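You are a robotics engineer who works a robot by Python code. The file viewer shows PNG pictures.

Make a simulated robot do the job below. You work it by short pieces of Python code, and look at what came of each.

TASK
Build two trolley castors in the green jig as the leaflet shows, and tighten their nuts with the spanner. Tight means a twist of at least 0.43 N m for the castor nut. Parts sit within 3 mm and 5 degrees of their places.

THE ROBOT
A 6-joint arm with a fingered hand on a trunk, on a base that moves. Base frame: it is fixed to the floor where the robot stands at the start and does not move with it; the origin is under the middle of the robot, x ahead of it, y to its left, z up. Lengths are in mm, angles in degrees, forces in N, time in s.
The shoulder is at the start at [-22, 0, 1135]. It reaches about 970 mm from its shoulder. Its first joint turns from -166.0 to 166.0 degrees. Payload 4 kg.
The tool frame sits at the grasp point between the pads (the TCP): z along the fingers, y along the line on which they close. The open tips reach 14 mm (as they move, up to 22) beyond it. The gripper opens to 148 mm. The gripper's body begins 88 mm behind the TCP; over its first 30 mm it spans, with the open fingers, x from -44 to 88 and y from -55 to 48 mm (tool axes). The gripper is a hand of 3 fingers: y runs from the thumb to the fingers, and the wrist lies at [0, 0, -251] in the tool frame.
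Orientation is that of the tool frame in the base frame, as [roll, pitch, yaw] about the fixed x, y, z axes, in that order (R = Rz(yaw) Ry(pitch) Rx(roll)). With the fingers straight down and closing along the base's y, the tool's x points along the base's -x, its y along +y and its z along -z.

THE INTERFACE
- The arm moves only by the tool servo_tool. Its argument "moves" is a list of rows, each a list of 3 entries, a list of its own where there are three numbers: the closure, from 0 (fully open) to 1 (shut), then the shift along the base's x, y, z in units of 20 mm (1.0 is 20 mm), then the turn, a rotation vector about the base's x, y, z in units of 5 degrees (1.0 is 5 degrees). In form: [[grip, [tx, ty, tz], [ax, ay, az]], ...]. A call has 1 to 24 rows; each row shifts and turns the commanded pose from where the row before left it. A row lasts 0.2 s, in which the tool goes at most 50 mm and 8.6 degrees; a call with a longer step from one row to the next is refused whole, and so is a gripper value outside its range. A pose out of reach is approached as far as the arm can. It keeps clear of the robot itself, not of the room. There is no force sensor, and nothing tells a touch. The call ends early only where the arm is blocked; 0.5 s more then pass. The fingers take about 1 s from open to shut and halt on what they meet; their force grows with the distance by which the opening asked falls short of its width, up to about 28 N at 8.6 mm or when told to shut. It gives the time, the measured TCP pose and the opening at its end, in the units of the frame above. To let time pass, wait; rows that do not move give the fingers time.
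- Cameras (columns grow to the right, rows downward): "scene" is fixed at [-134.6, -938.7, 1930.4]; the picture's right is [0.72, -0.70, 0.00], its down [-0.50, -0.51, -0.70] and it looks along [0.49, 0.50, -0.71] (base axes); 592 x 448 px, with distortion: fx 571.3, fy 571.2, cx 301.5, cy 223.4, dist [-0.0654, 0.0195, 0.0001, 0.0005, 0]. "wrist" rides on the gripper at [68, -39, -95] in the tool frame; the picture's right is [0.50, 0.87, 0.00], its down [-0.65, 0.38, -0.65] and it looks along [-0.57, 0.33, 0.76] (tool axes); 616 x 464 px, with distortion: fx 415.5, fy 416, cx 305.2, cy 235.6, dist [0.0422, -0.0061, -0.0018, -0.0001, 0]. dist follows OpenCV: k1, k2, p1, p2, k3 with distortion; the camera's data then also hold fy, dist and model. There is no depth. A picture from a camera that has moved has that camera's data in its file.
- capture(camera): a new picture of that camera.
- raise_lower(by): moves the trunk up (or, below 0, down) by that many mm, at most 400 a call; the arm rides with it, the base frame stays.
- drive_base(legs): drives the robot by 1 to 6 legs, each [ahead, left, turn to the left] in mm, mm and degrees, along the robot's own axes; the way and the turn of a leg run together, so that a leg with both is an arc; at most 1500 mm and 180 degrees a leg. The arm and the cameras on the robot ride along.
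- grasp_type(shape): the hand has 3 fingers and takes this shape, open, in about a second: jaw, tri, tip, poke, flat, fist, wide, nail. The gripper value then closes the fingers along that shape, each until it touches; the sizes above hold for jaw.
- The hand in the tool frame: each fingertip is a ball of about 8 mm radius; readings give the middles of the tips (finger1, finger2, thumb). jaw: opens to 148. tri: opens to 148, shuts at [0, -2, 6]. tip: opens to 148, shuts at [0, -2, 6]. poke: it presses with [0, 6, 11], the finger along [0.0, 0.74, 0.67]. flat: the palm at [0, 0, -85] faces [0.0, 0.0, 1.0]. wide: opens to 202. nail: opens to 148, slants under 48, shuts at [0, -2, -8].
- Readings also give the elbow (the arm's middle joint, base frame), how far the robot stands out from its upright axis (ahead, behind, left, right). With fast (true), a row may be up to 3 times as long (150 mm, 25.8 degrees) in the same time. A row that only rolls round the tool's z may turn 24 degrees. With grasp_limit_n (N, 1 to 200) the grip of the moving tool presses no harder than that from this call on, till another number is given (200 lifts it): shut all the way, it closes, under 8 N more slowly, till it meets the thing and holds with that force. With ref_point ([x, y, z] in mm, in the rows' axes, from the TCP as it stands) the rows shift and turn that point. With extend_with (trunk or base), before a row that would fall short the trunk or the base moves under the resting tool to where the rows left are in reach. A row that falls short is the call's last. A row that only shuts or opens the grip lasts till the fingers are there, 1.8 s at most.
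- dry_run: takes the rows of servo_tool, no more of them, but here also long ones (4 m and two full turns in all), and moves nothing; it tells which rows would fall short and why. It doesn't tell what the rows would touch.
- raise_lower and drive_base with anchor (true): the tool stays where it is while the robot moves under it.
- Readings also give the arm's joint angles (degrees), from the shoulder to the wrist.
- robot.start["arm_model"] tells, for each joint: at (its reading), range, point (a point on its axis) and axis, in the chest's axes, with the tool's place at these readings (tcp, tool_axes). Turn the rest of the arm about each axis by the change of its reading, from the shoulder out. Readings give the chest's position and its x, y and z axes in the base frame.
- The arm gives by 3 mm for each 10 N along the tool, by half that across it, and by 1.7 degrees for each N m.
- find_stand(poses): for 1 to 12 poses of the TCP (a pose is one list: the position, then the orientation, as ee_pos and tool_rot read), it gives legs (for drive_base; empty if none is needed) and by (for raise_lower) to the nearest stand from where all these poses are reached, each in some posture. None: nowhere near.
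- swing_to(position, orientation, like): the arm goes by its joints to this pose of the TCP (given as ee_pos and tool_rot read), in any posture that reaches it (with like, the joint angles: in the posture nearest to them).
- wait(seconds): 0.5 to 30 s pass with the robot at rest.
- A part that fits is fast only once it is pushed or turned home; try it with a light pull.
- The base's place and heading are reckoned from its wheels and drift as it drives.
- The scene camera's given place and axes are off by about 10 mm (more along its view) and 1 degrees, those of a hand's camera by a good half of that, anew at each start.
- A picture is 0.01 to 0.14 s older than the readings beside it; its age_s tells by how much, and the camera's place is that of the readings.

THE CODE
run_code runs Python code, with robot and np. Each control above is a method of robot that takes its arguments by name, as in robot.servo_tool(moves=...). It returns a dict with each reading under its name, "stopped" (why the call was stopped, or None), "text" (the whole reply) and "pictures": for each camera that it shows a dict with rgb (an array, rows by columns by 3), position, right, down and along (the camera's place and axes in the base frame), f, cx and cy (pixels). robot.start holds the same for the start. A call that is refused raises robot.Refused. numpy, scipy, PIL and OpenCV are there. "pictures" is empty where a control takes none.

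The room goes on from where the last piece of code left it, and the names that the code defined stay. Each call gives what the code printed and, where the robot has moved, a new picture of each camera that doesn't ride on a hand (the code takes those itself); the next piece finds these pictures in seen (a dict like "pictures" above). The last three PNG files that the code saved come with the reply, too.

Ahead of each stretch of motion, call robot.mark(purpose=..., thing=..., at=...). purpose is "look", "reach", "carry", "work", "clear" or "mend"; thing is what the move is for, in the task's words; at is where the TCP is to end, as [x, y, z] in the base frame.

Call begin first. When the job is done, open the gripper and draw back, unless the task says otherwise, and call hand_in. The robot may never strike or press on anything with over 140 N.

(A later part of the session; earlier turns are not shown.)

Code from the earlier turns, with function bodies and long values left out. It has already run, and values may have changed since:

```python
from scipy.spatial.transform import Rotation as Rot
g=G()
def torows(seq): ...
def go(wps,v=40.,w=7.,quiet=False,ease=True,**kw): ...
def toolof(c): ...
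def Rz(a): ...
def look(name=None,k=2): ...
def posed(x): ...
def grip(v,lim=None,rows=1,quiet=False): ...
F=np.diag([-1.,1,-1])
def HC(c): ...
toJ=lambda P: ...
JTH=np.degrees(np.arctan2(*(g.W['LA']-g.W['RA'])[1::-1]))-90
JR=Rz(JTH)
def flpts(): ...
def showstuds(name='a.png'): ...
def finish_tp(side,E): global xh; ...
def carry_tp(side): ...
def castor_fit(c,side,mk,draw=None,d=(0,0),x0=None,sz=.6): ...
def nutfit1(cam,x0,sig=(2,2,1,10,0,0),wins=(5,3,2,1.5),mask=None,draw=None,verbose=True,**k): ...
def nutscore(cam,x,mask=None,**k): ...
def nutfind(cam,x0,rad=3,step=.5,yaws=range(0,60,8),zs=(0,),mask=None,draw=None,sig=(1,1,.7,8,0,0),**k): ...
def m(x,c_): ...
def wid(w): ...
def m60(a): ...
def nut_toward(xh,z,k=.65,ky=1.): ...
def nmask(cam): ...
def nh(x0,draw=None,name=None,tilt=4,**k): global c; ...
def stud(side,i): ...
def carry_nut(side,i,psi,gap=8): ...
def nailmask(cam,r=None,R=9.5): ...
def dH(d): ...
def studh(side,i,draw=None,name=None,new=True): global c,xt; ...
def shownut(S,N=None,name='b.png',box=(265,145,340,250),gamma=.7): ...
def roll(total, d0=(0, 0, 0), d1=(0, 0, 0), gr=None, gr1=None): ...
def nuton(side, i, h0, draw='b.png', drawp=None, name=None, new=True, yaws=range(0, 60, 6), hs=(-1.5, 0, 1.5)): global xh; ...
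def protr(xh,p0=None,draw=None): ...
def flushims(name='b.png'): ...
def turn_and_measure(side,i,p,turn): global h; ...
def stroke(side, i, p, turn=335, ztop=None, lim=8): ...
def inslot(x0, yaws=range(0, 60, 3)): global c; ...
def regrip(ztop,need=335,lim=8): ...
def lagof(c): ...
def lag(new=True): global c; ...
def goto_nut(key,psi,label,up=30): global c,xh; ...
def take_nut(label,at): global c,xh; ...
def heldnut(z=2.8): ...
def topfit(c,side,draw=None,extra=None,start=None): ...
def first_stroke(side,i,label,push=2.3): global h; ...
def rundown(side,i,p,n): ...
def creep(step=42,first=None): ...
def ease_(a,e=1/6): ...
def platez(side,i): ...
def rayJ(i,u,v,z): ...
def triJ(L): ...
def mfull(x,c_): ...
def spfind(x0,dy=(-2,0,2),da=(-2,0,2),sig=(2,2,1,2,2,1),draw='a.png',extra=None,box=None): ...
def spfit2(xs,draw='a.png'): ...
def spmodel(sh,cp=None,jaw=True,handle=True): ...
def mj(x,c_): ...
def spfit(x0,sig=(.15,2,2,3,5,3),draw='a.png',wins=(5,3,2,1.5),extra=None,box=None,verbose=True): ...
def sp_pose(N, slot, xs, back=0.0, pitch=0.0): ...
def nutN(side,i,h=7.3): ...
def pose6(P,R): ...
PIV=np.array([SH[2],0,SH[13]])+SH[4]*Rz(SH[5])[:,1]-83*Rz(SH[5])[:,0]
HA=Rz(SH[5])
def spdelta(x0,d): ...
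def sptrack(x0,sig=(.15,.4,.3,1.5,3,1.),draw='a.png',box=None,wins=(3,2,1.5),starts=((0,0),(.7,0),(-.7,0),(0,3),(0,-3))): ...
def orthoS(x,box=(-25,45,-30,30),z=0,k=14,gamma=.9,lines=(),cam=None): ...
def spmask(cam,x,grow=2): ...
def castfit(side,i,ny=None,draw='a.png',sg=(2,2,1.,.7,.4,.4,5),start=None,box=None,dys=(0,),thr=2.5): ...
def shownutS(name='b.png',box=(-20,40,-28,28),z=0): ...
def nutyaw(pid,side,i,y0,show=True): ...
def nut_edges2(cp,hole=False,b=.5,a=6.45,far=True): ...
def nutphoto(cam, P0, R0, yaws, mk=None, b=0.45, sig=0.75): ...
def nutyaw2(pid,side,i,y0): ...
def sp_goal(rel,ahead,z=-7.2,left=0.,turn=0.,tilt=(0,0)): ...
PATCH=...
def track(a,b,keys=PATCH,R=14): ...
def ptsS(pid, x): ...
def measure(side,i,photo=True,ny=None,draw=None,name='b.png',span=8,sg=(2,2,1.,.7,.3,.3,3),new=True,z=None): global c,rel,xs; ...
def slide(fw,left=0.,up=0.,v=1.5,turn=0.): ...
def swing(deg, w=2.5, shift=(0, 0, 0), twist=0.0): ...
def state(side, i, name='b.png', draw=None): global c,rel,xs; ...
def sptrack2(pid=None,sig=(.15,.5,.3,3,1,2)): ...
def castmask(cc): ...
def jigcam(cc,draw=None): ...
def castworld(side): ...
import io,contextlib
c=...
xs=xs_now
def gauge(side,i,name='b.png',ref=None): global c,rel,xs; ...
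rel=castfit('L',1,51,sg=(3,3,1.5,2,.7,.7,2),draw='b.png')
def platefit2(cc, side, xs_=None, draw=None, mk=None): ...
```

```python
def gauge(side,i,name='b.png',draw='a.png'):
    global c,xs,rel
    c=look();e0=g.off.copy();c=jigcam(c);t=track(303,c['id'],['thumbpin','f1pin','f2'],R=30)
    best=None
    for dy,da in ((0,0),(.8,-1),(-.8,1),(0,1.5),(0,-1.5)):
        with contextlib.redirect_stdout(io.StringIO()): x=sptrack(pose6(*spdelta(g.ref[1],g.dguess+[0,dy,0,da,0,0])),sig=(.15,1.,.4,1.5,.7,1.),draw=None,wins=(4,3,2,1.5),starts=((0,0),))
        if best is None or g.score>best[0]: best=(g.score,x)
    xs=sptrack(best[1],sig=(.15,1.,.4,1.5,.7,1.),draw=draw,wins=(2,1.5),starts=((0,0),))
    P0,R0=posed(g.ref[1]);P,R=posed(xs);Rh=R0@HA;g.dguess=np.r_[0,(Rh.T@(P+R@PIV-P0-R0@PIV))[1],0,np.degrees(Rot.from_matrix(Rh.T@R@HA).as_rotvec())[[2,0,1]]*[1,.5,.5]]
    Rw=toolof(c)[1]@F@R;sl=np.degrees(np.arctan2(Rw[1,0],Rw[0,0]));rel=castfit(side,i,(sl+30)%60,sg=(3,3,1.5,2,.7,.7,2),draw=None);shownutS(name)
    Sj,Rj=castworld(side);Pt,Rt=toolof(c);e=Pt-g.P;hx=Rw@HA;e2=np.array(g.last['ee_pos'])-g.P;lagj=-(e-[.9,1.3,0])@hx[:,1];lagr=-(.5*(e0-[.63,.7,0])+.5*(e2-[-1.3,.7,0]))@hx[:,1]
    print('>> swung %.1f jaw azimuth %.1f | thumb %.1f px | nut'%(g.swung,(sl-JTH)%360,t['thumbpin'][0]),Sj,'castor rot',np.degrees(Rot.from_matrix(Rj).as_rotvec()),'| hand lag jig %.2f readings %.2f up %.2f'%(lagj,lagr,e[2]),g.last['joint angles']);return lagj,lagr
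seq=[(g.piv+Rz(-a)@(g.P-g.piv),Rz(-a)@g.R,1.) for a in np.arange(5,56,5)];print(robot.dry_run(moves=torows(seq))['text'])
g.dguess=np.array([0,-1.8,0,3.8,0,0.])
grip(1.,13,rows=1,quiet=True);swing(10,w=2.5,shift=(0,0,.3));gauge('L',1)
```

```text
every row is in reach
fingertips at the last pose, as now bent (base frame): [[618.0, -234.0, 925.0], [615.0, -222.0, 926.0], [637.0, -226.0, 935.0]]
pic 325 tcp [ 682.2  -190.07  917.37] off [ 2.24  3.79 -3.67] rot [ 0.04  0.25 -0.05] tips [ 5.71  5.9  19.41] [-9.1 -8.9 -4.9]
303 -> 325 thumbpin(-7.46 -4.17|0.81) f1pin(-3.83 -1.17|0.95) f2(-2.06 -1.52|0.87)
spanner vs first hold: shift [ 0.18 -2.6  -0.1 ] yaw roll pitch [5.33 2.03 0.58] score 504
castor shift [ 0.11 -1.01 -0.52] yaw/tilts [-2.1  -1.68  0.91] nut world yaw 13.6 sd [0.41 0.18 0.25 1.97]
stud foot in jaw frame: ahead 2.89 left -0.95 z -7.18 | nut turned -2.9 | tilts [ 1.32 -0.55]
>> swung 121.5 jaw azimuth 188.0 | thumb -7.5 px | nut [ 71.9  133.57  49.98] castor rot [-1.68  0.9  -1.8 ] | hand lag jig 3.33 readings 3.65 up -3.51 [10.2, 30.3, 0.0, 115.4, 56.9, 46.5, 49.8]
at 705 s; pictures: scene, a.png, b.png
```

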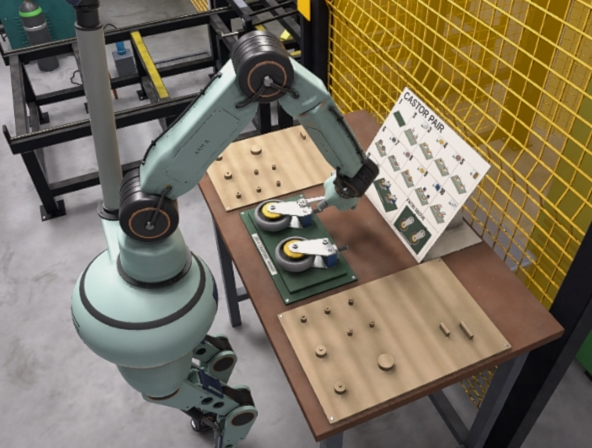

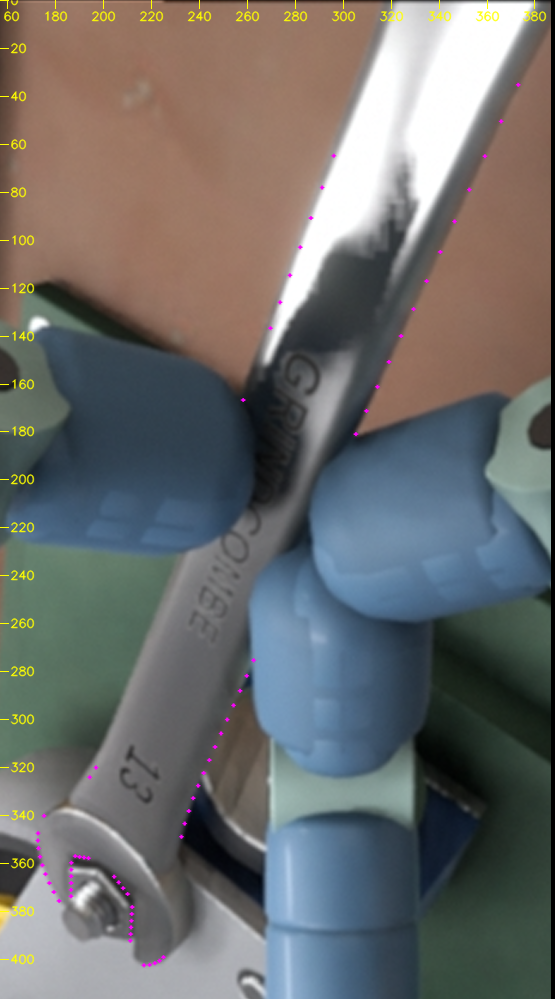

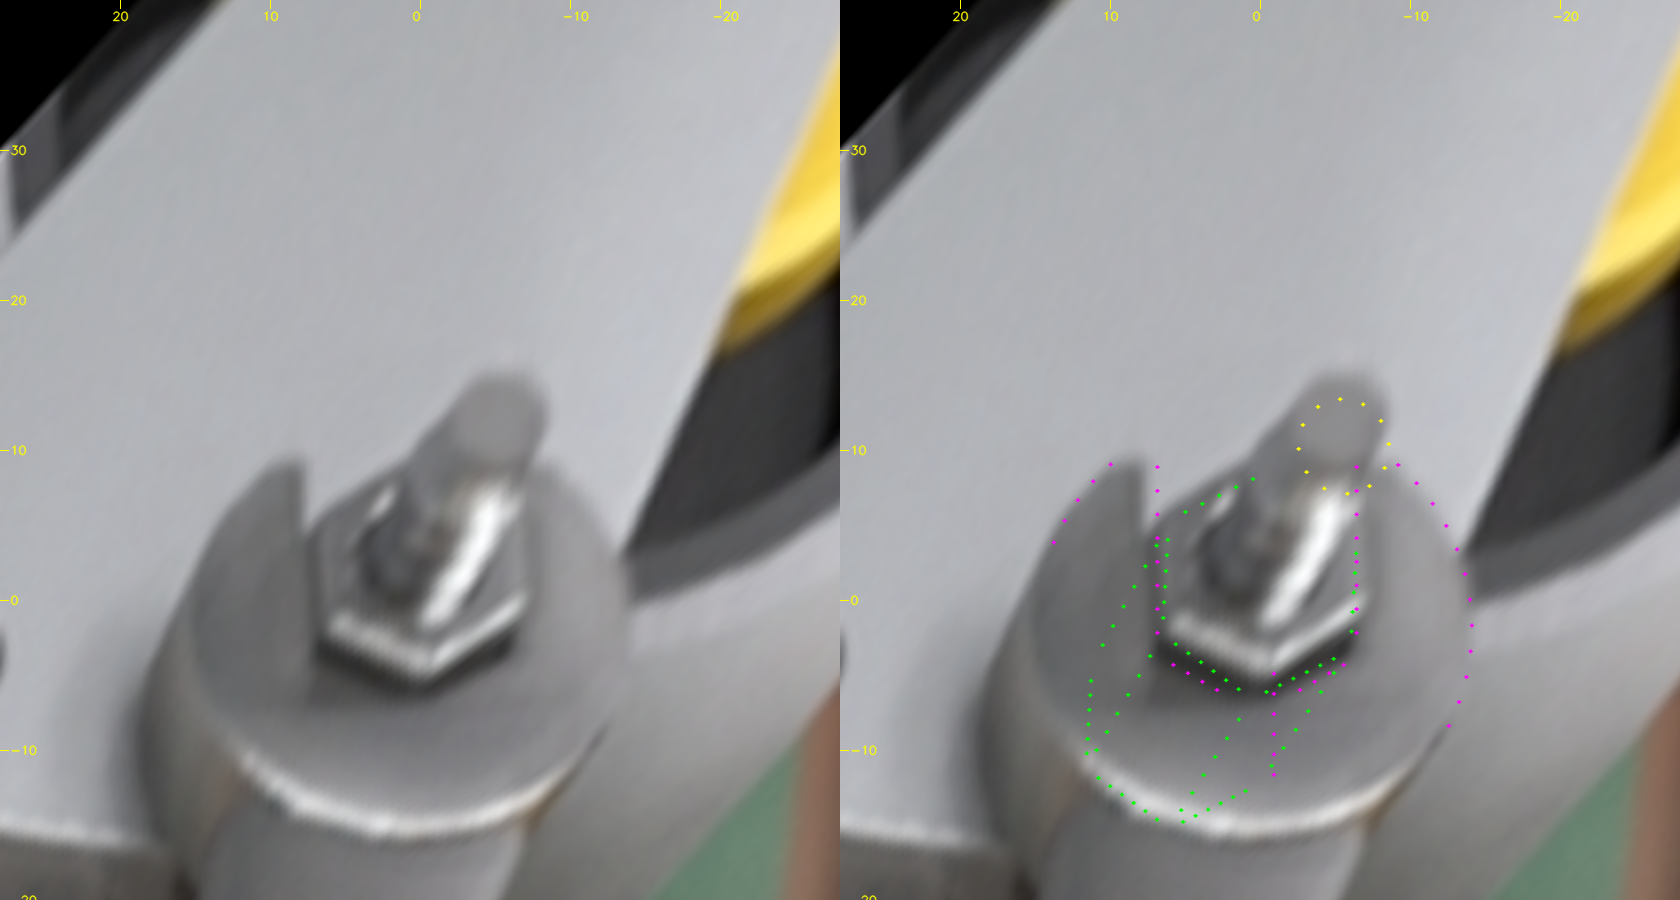

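```python
swing(8,w=2.,shift=(0,0,.5));gauge('L',1)
```

```text
pic 326 tcp [ 676.03 -198.71  917.42] off [ 3.83  4.13 -4.12] rot [0.32 0.15 0.12] tips [ 5.71  4.94 20.7 ] [-9.1 -9.2 -4.7]
303 -> 326 thumbpin(-9.18 -4.94|0.89) f1pin(-4.14 -1.39|0.94) f2(-2.17 -2.00|0.87)
spanner vs first hold: shift [ 0.13 -2.4   1.46] yaw roll pitch [ 6.46 -0.56  1.57] score 524
castor shift [-4.84  2.99 -2.66] yaw/tilts [-0.03 -1.08  1.66] nut world yaw 11.0 sd [0.76 0.44 0.47 1.63]
stud foot in jaw frame: ahead 7.61 left -5.73 z -9.74 | nut turned 1.2 | tilts [ 3.23 -2.78]
>> swung 129.5 jaw azimuth 181.2 | thumb -9.2 px | nut [ 66.93 137.55  47.84] castor rot [-1.08  1.66  0.27] | hand lag jig 4.15 readings 4.96 up -3.69 [11.6, 28.5, 0.0, 119.8, 63.7, 43.2, 48.5]
at 706 s; pictures: scene, a.png, b.png
```

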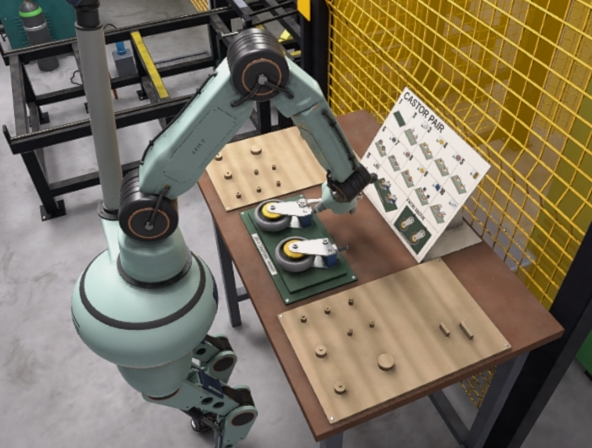

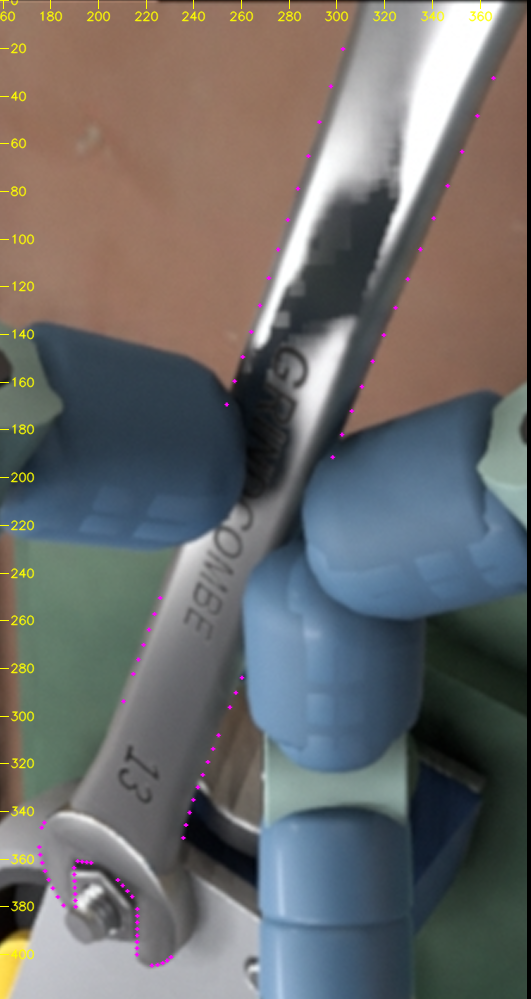

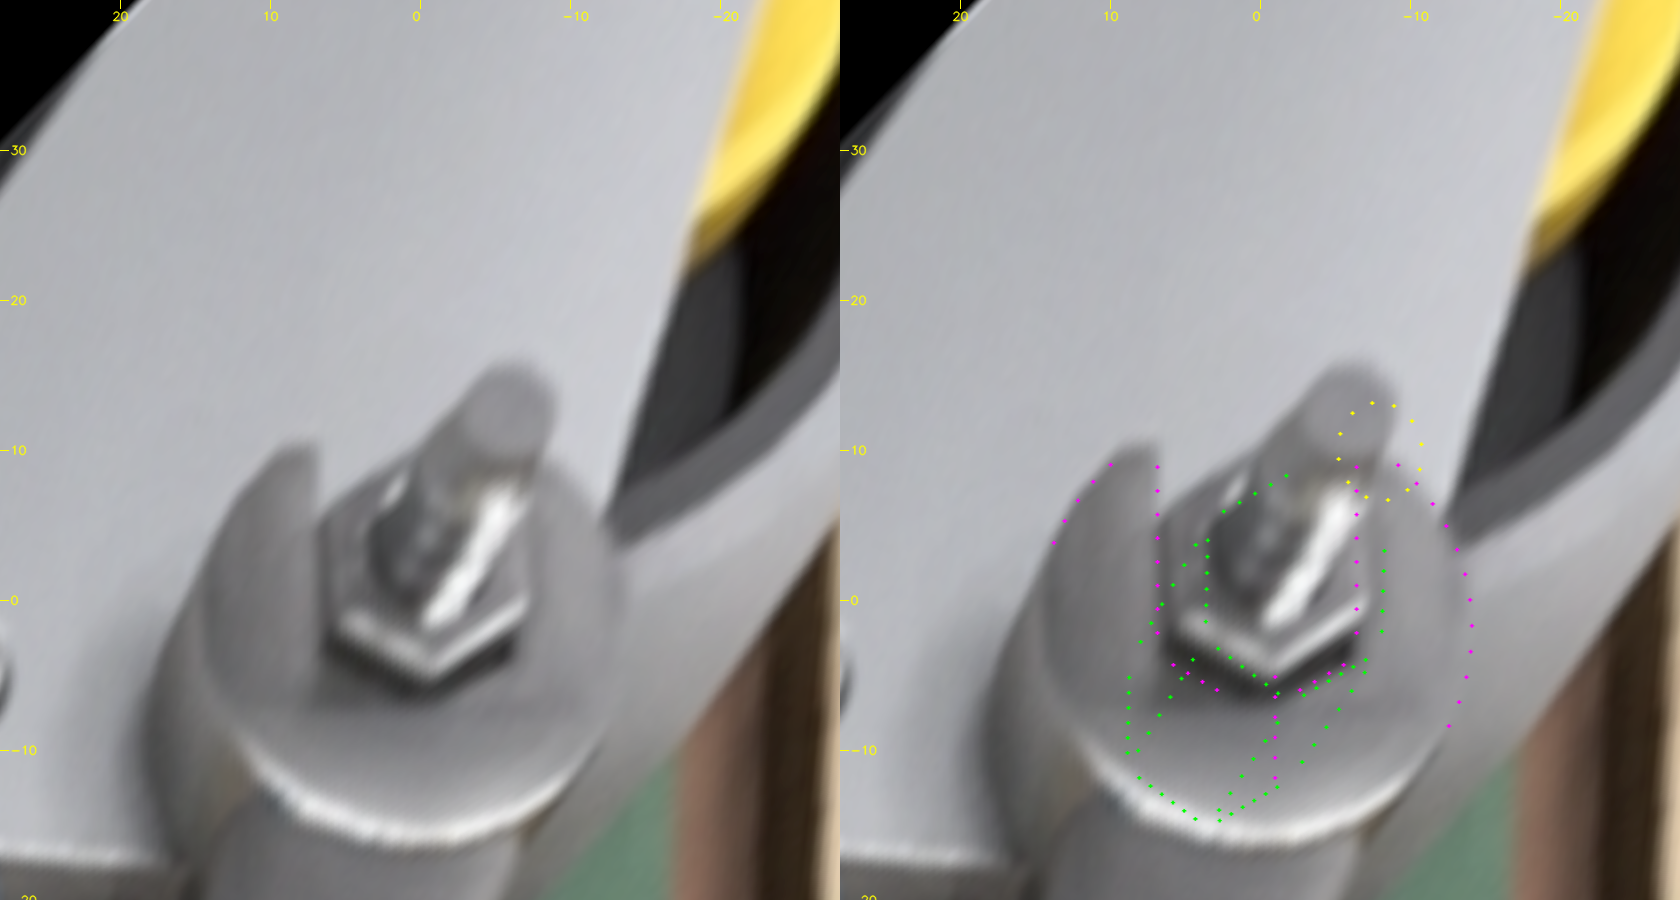

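```python
robot.mark(purpose='clear',thing='left castor\'s rear nut',at=[float(v) for v in g.piv+Rz(6)@(g.P-g.piv)])
g.dguess=np.array([0,-1.2,0,2.5,0,0.]);swing(-6,w=2.,shift=(0,0,-.8));gauge('L',1)
```

```text
pic 327 tcp [ 680.63 -196.98  918.57] off [ 2.49 -0.78 -2.17] rot [ 0.17  0.18 -0.23] tips [ 5.69  6.85 18.7 ] [-9.7 -8.9 -6.1]
303 -> 327 thumbpin(-4.31 -2.24|0.76) f1pin(-2.68 0.47|0.94) f2(-1.25 -1.32|0.88)
spanner vs first hold: shift [ 0.27 -1.45  0.33] yaw roll pitch [2.76 0.06 1.3 ] score 511
castor shift [ 1.72 -2.13  1.53] yaw/tilts [-1.56 -1.59  0.87] nut world yaw 8.5 sd [0.35 0.17 0.21 1.76]
stud foot in jaw frame: ahead 2.44 left -0.90 z -6.63 | nut turned -3.1 | tilts [ 2.9  -1.37]
>> swung 123.5 jaw azimuth 182.9 | thumb -4.3 px | nut [ 73.51 132.45  52.03] castor rot [-1.6   0.86 -1.26] | hand lag jig -1.11 readings 0.04 up -1.22 [11.0, 29.8, 0.0, 116.6, 58.6, 45.9, 49.3]
at 707 s; pictures: scene, a.png, b.png
```

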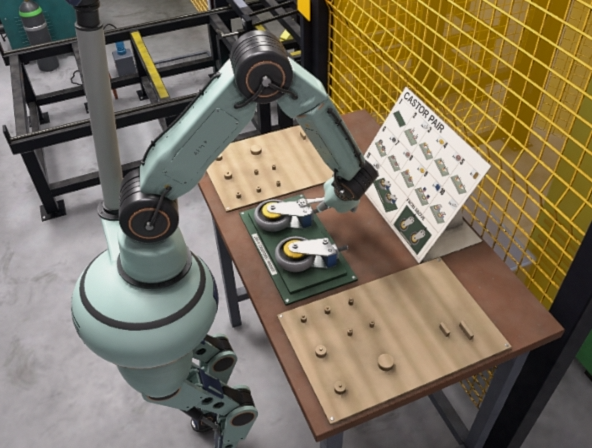

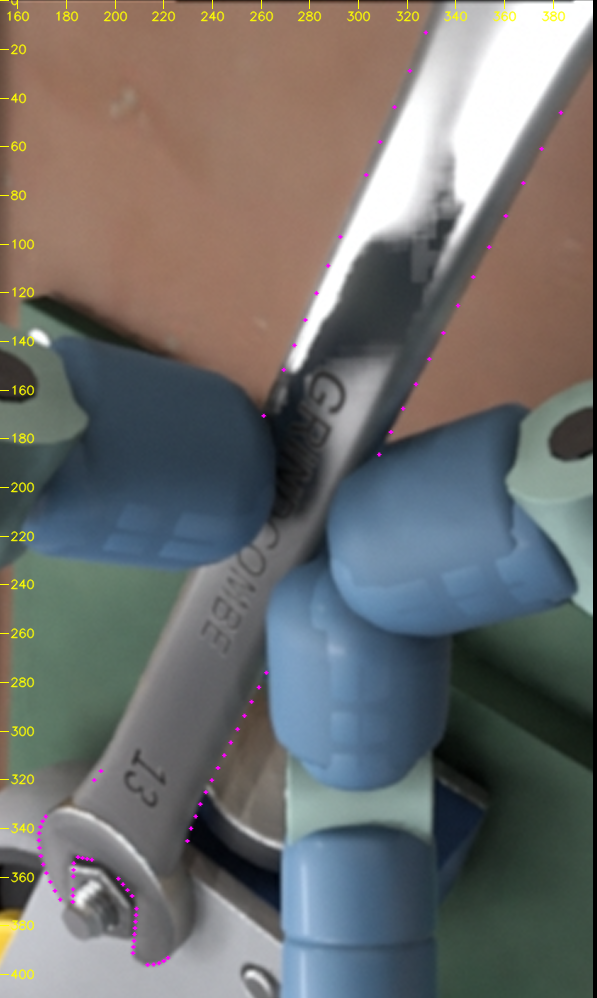

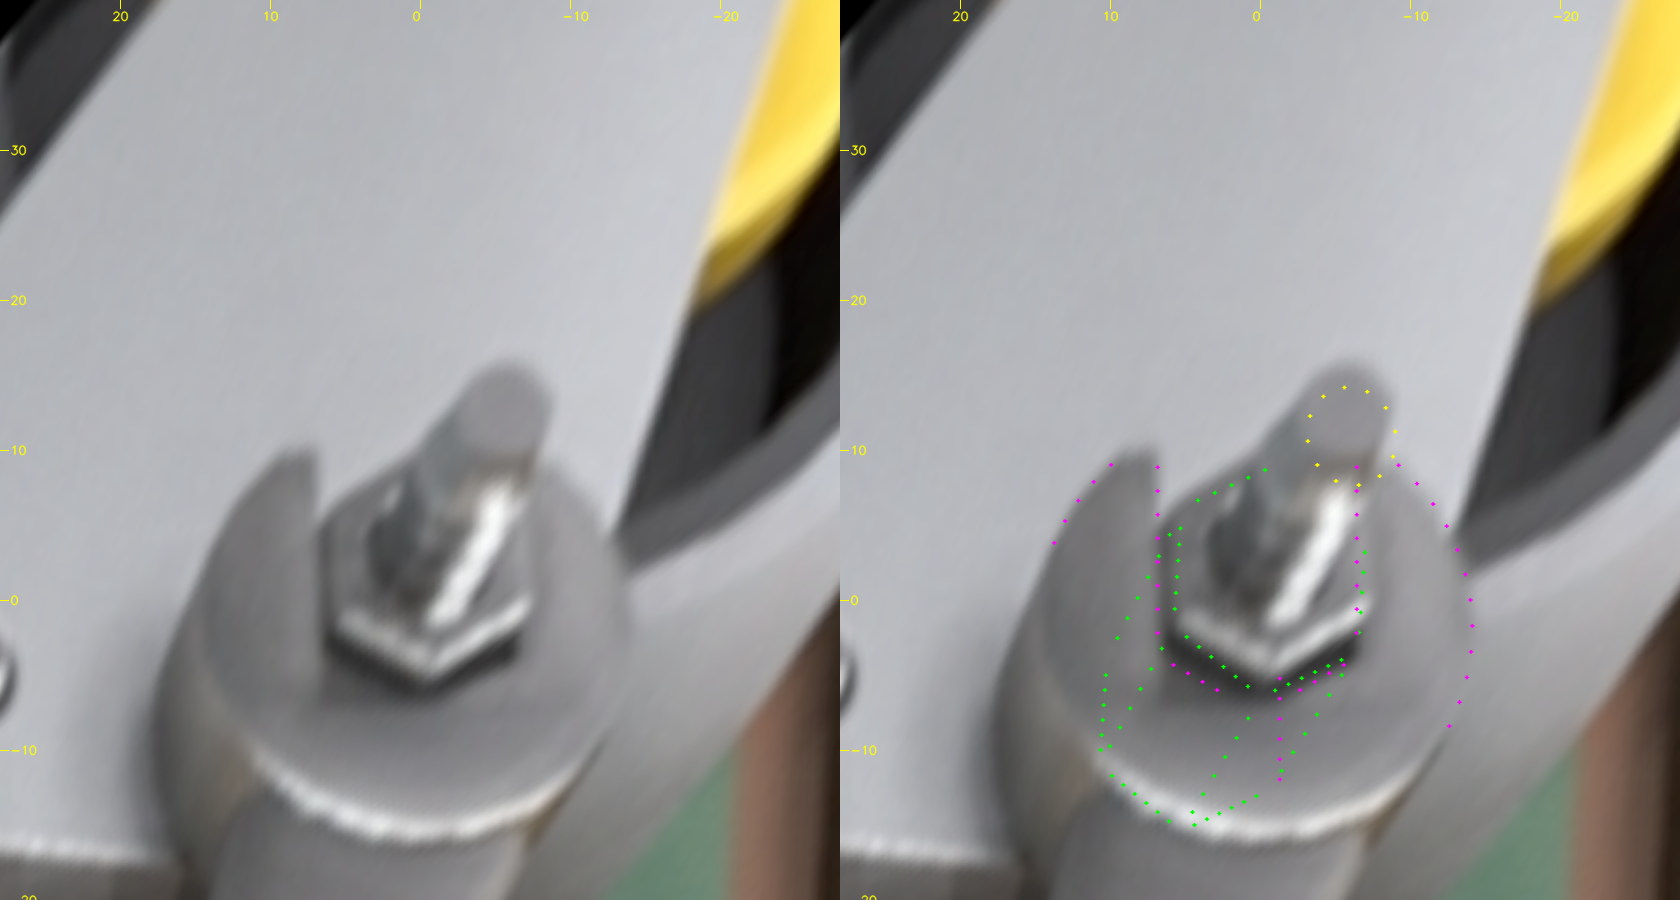

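```python
def withdraw(back=20,turn=1.5,up=.6):
    Ps,Rs=posed(xs);Q=Rz(turn);P1=g.piv+Q@(g.P-g.piv);R1=Q@g.R;d=(R1@F@Rs)[:,0].copy();d[2]=0;d/=np.linalg.norm(d)
    robot.mark(purpose='clear',thing='spanner off the nut',at=[float(v) for v in P1-back*d])
    return go([(P1-1.5*d+[0,0,up],R1,1.),(P1-back*d+[0,0,up+.5],R1,1.)],v=3.5,w=1.5,quiet=True)
withdraw()
c=look();c=jigcam(c);xs=sptrack(pose6(*spdelta(g.ref[1],[0,-1,0,1.8,0,0])),sig=(.15,1.,.4,1.5,1.5,1.),draw='a.png',wins=(4,3,2,1.5),starts=((0,0),(1,0),(-1,0)))
rel=castfit('L',1,(182.5+2.5+JTH+30)%60,sg=(3,3,1.,2,.4,.4,3),draw='c.png');shownutS()
```

```text
pic 328 tcp [ 699.48 -197.61  917.51] off [ 0.8   2.54 -4.33] rot [ 0.15  0.25 -0.24] tips [ 5.69  6.85 18.7 ] [-9.7 -8.9 -6.1]
spanner vs first hold: shift [ 0.17 -0.8   1.21] yaw roll pitch [-0.1   4.55  2.17] score 526
castor shift [ 1.81 -0.87  0.18] yaw/tilts [-0.91 -0.61  0.26] nut world yaw 15.9 sd [0.54 0.21 0.28 0.6 ]
stud foot in jaw frame: ahead 21.04 left 3.86 z -6.58 | nut turned 5.5 | tilts [-2.62 -0.3 ]
at 709 s; pictures: scene, a.png, c.png, b.png
```

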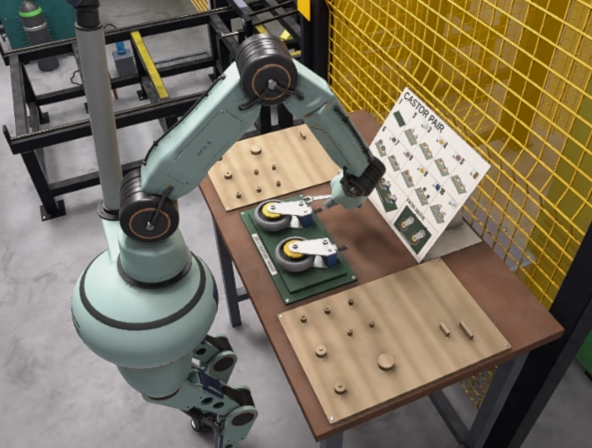

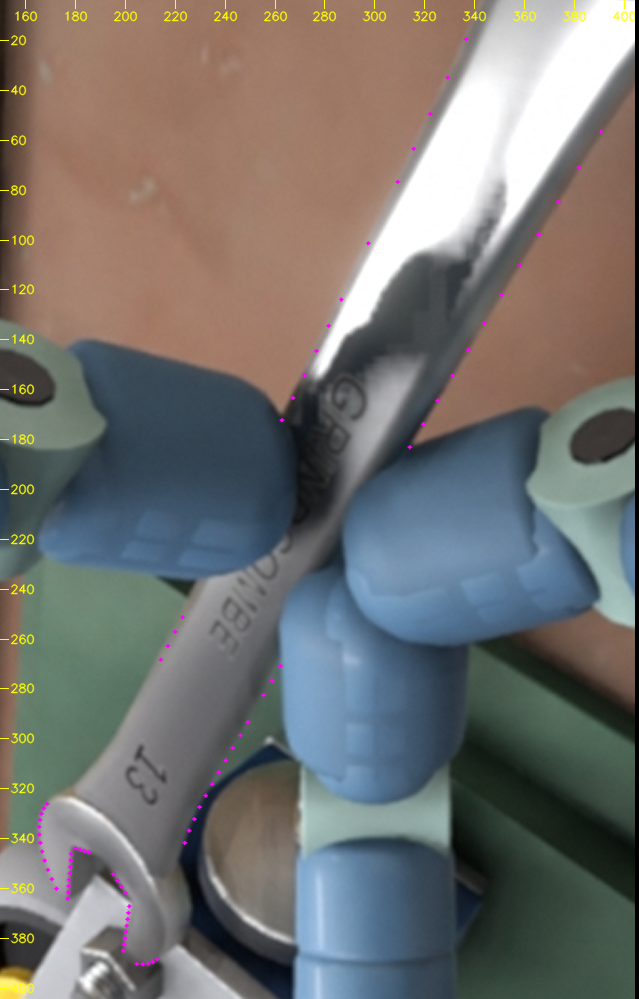

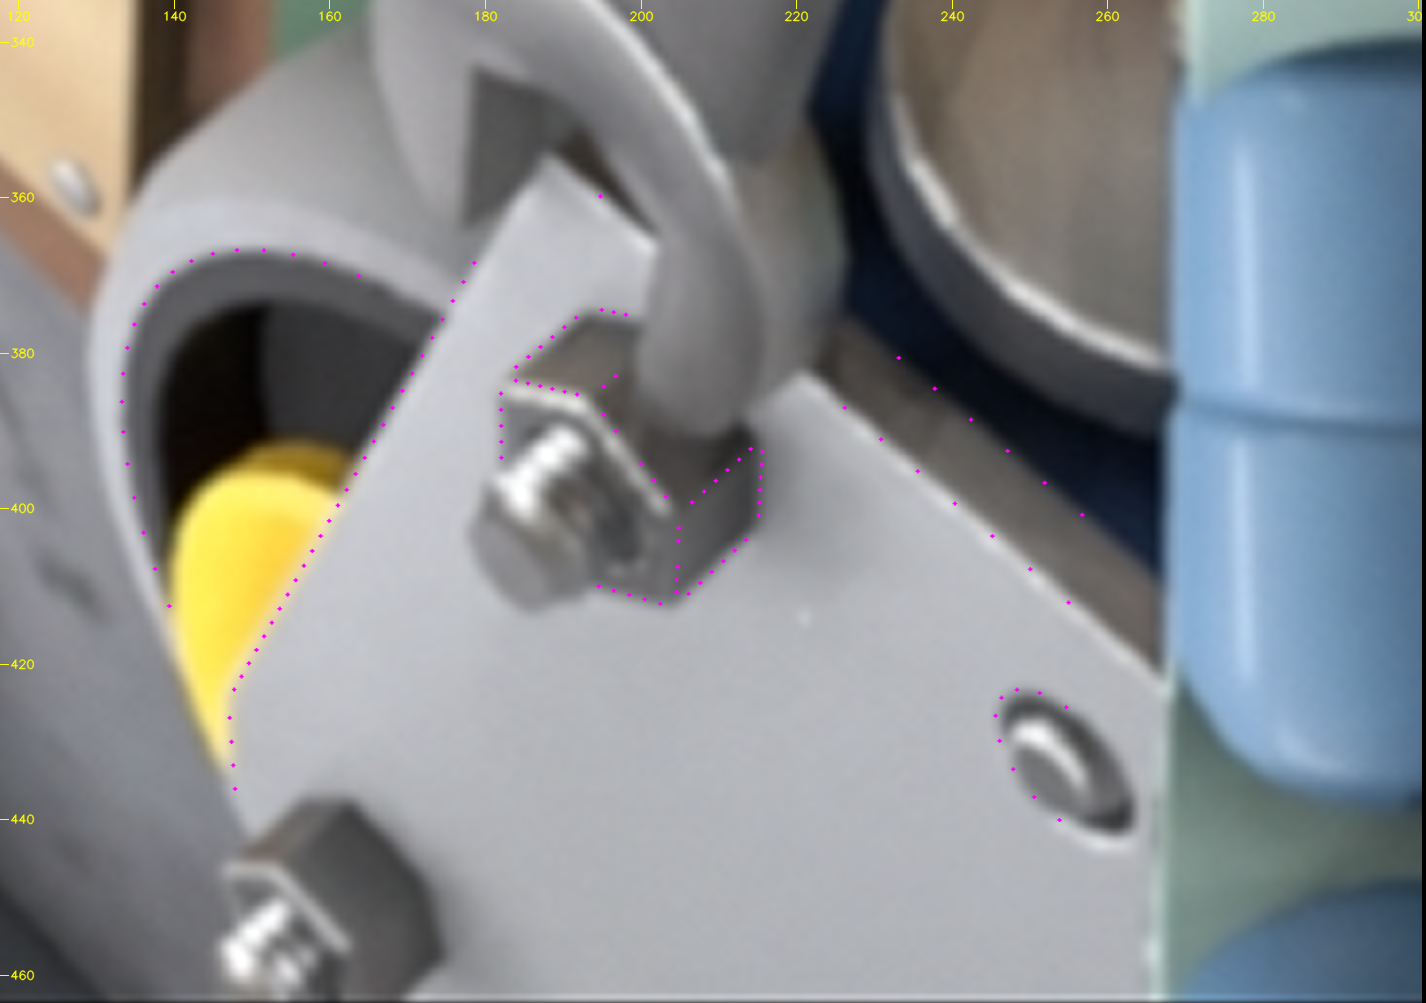

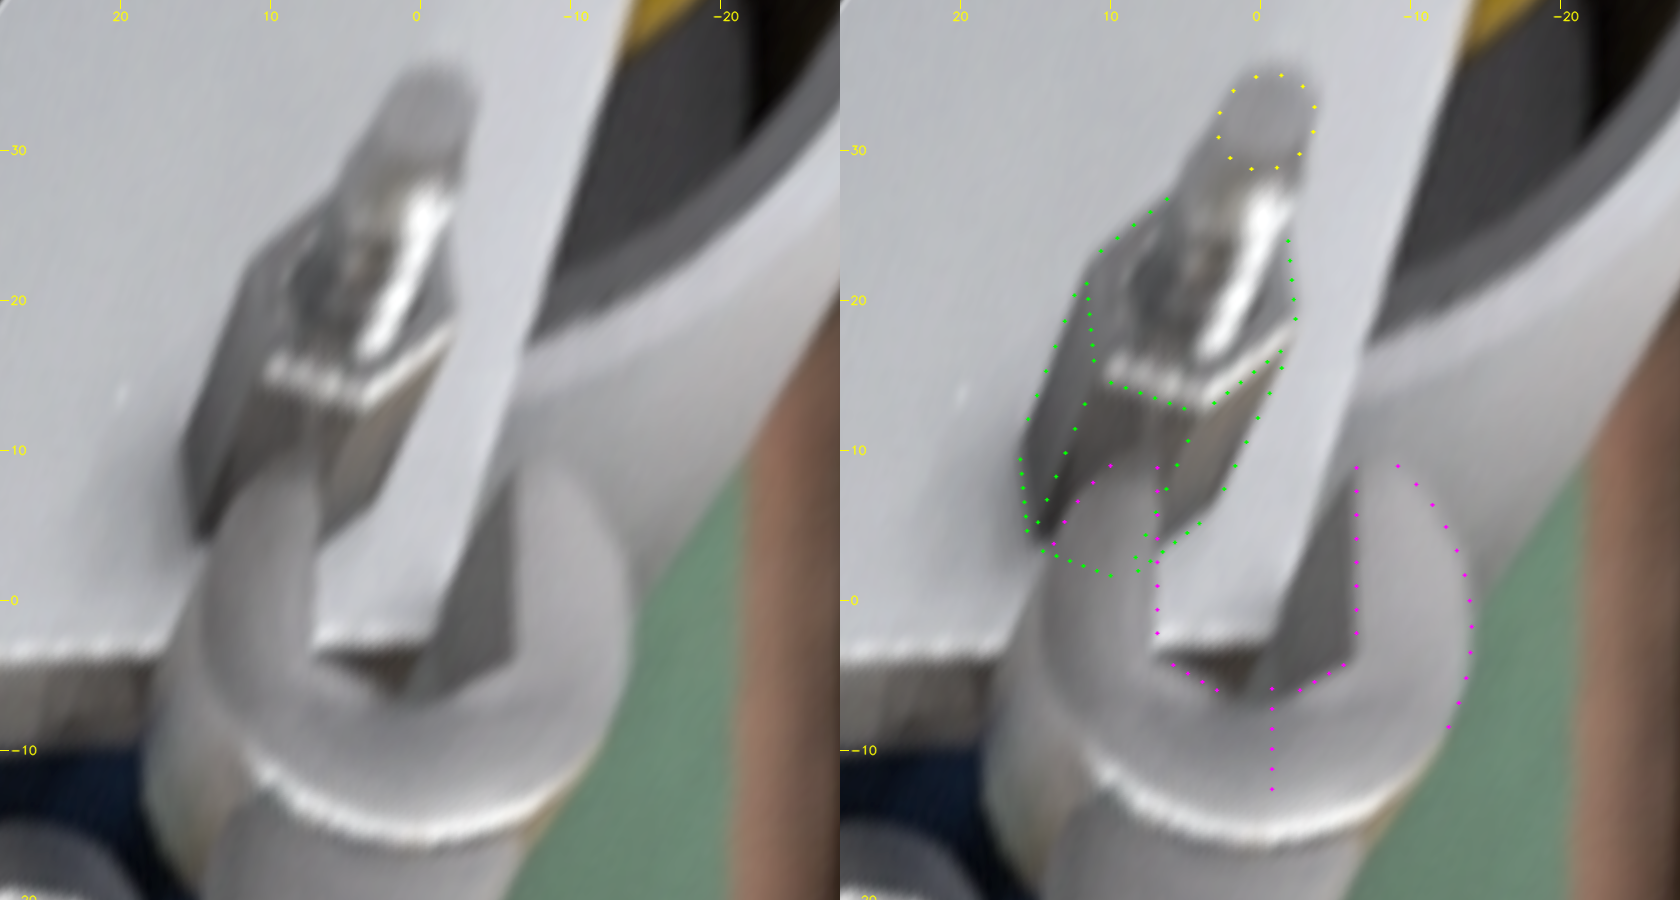

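```python
import inspect
from PIL import Image
c=look('a.png')
s=robot.capture(camera='scene')['pictures']['scene'];Image.fromarray(s['rgb']).resize((1184,896),Image.LANCZOS).save('b.png')
print(g.last['joint angles'],g.last['text'])
```

```text
pic 329 tcp [ 699.48 -197.61  917.51] off [ 0.8   2.54 -4.33] rot [ 0.15  0.25 -0.24] tips [ 5.69  6.85 18.7 ] [-9.7 -8.9 -6.1]
[10.0, 31.8, 0.0, 112.1, 56.2, 47.2, 52.1] time: 709.1
ee_pos: [698.0, -198.8, 918.3]
tool_rot: [-144.1, 6.4, -37.2]
width: 5.7
shape: nail
fingertips: [[5.4, 1.8, -9.7], [-6.3, 2.7, -8.9], [-0.1, -18.7, -6.1]]
joint angles: [10.0, 31.8, 0.0, 112.1, 56.2, 47.2, 52.1]
elbow: [457.0, -219.9, 1404.1]
joints allow a turn about the tool's z of: [120.0, -220.0]
trunk travel left (down, up): [-284.0, 33.0]
robot x, y, heading: [243.9, -94.3, -21.5]
stands out: [552.0, 271.0, 359.0, 260.0]
chest position: [199.6, -76.0, 1139.2]
chest axes: [[0.9248, -0.3603, -0.1223], [0.363, 0.9318, 0.0], [0.1139, -0.0444, 0.9925]]
at 709 s; pictures: a.png, b.png
```

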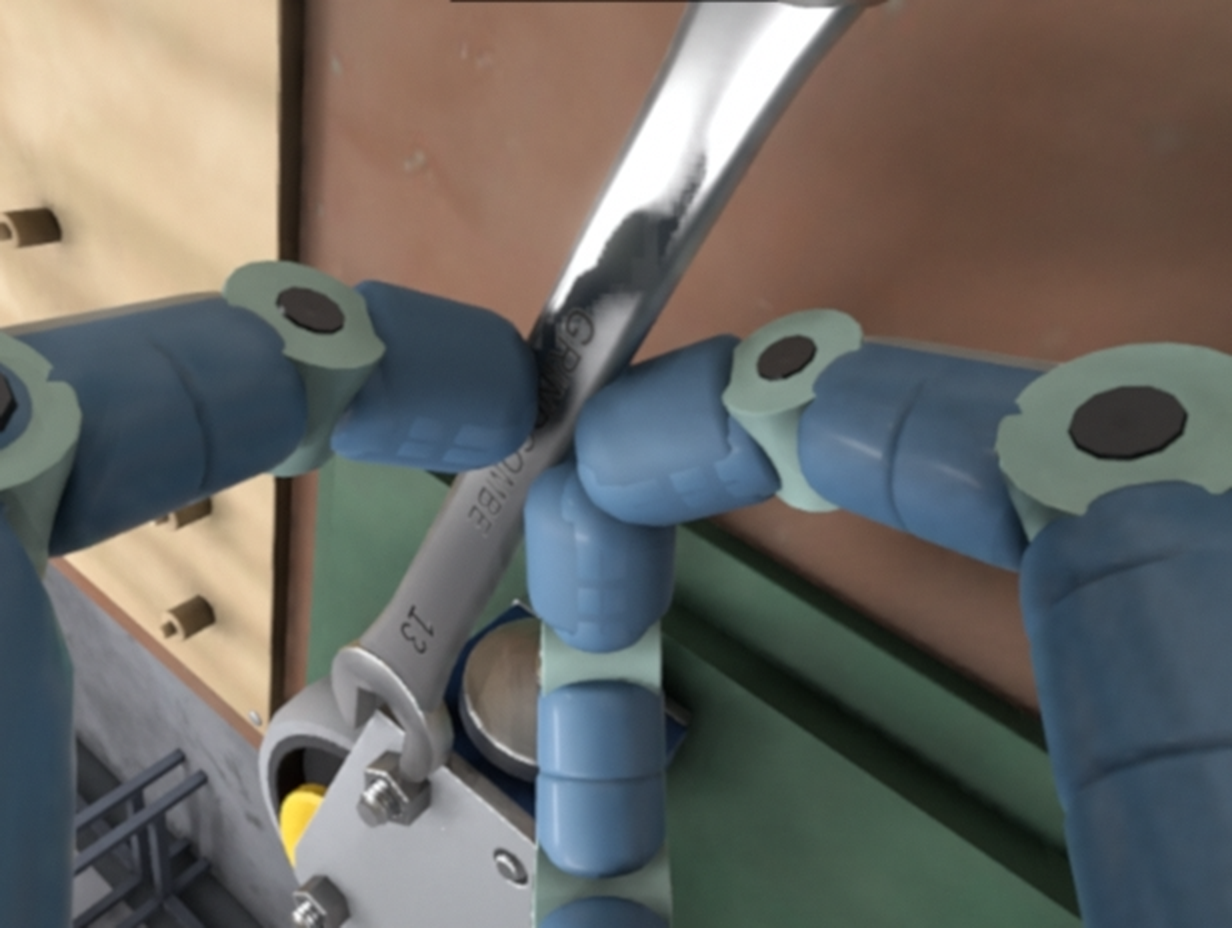

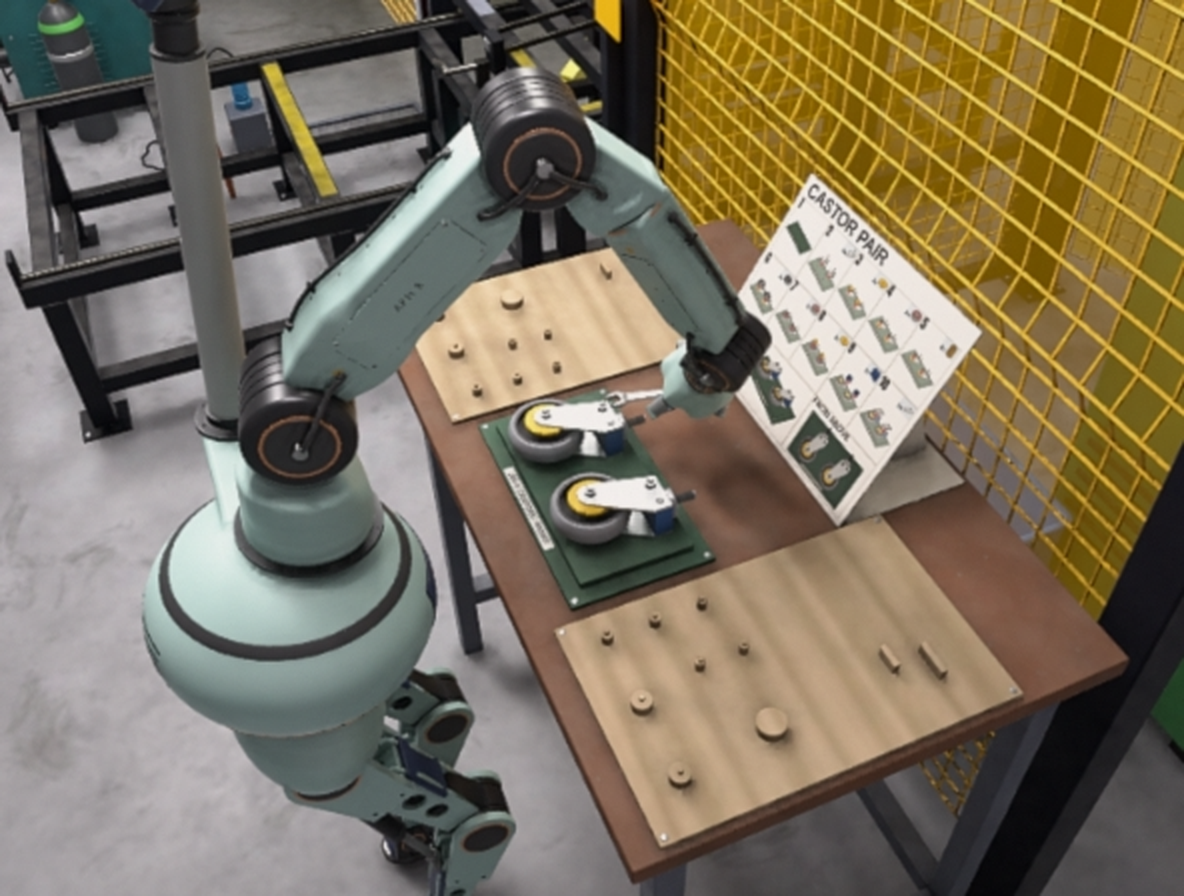

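```python
xs=sptrack(xs,sig=(.15,1.,.4,1.5,1.5,1.),draw='a.png');print(xs)
rel=castfit('L',0,30.4,draw='c.png',sg=(3,3,1.5,2,.7,.7,8),dys=(0,-12,12))
S,R,a=g.cast;o=nutphoto(HC(c),S+R[:,2]*6.5,R,a+np.arange(-20,20.1,4),spmask(HC(c),xs,1));print(o.round(3), g.cd[3]+g.top['L'][3])
print(PATCH)
```

```text
spanner vs first hold: shift [ 0.22 -0.53  2.16] yaw roll pitch [-0.32  4.36  2.82] score 523
[83.87 -1.03 -2.76 19.83 38.41  8.49]
castor shift [ 0.38  1.83 -1.01] yaw/tilts [-0.9  -0.68  0.6 ] nut world yaw 30.1 sd [0.44 0.19 0.17 0.93]
stud foot in jaw frame: ahead 94.10 left -15.67 z -4.84 | nut turned 20.0 | tilts [-2.48 -1.33]
[[32.12  0.58  0.   -0.06 -0.73]
 [36.12  0.54 -0.    0.01 -0.91]
 [40.12  0.51  0.01  0.08 -0.51]
 [44.12  0.44 -0.12  0.12 -0.92]
 [48.12  0.37 -0.21  0.07 -0.91]
 [52.12  0.33 -0.14  0.02 -0.9 ]
 [56.12  0.34 -0.32  0.01 -0.55]
 [60.12  0.4  -0.46  0.   -0.2 ]
 [64.12  0.47 -0.51 -0.1   0.22]
 [68.12  0.55 -0.65 -0.03  1.08]
 [72.12  0.64 -0.89 -0.21  0.65]] -22.008898855219105
{'13': (209, 317, 13, 15), 'MBE': (243, 257, 9, 13), 'G': (293, 166, 10, 11), 'slot': (180, 352, 7, 7), 'thumbpin': (156, 158, 22, 16), 'f1pin': (396, 178, 18, 14), 'f2': (304, 333, 30, 12)}
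at 709 s; pictures: a.png, c.png
```

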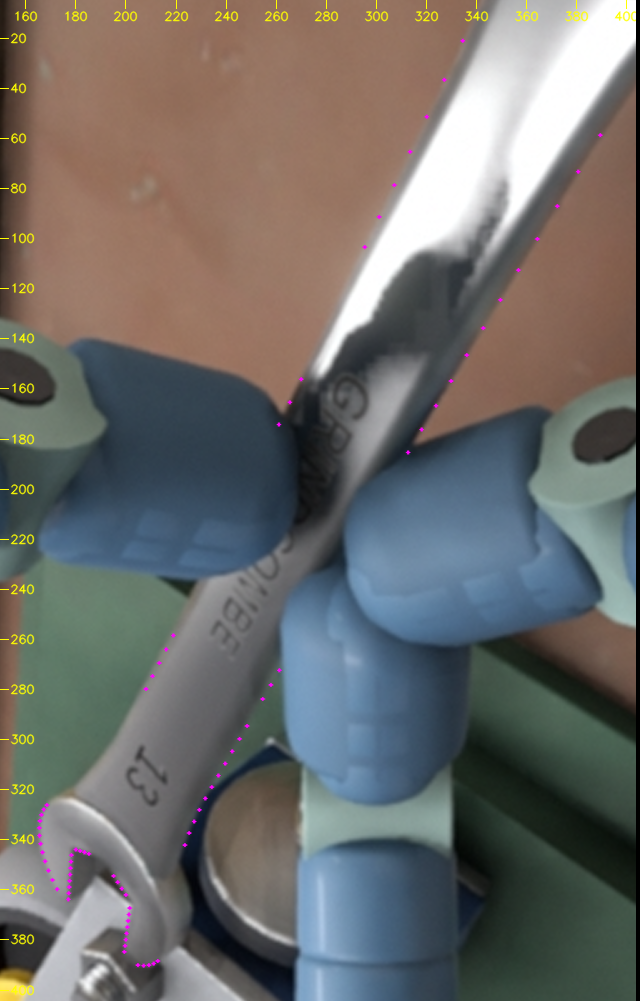

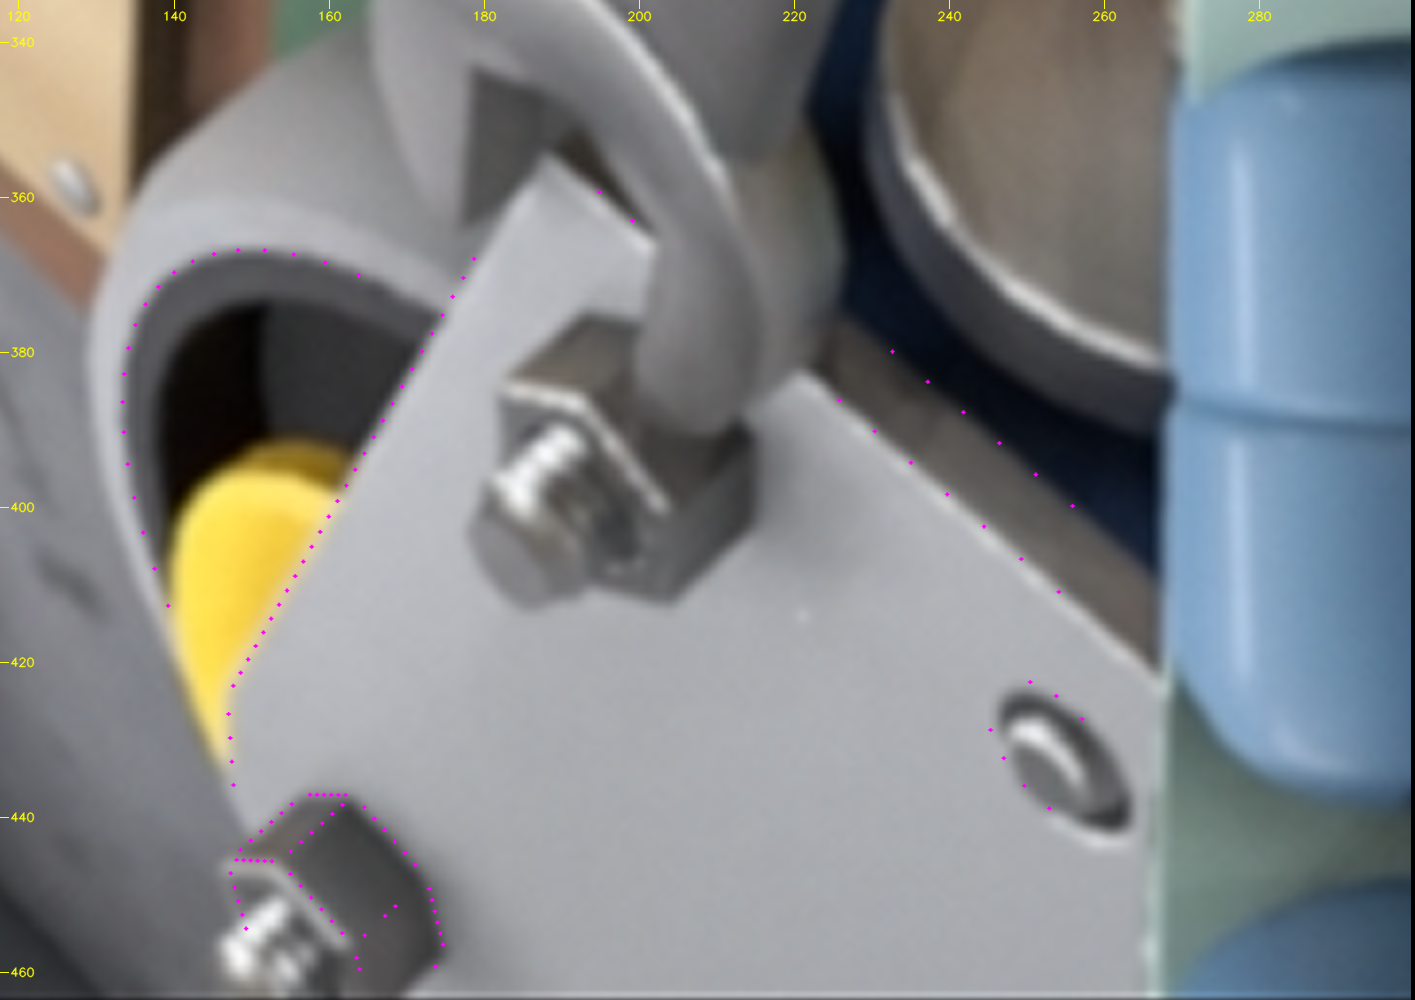

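```python
x2=sptrack2(sig=(.3,1.,1.,3,3,3));print(x2,xs)
for x in (xs,x2,g.ref[1]):
    Rw=JR.T@toolof(c)[1]@F@posed(x)[1];Pj=toJ(toolof(c)[0]+toolof(c)[1]@F@posed(x)[0]);print('jaw J',Pj,'rpy',Rot.from_matrix(Rw).as_euler('xyz',degrees=True))
for k in ('JR','SH','PLc','STUD'): print(k,globals()[k])
```

```text
303 -> 329 13(-0.27 -3.39|0.88) MBE(-2.03 -2.50|0.72) G(1.21 -10.33|0.15) slot(1.11 -4.21|0.93) thumbpin(-0.84 -0.77|0.86) f1pin(-2.50 1.19|0.92) f2(-1.30 -0.18|0.89)
spanner in grip: shift [-0.   -0.96  0.24] yaw roll pitch [-0.07  0.27  1.16] ['13', 'MBE']
[83.73 -0.73 -2.68 20.1  36.39  7.29] [83.87 -1.03 -2.76 19.83 38.41  8.49]
jaw J [ 94.48 139.22  56.35] rpy [   3.14    0.71 -178.44]
jaw J [ 94.52 138.9   56.22] rpy [   0.85    0.31 -177.95]
jaw J [ 94.33 137.85  57.68] rpy [   0.27   -0.73 -177.88]
JR [[ 0.93  0.37  0.  ]
 [-0.37  0.93 -0.  ]
 [-0.    0.    1.  ]]
SH [  6.66  -3.6   -1.22  14.59  -1.43 -15.9    8.48   7.75   7.12   6.84
   6.3    6.01   6.03  -3.16   2.44   1.24]
PLc [[ 84.    -4.  ]
 [  3.65  15.5 ]
 [ -8.4   13.8 ]
 [-14.8    6.5 ]
 [-15.6   -3.5 ]
 [-11.   -12.5 ]
 [ 60.   -56.  ]
 [ 84.   -56.  ]]
STUD [[  0.   0.   0.]
 [ 72. -16.   0.]
 [ 72. -44.   0.]]
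at 709 s; pictures: none, as the robot has not moved
```

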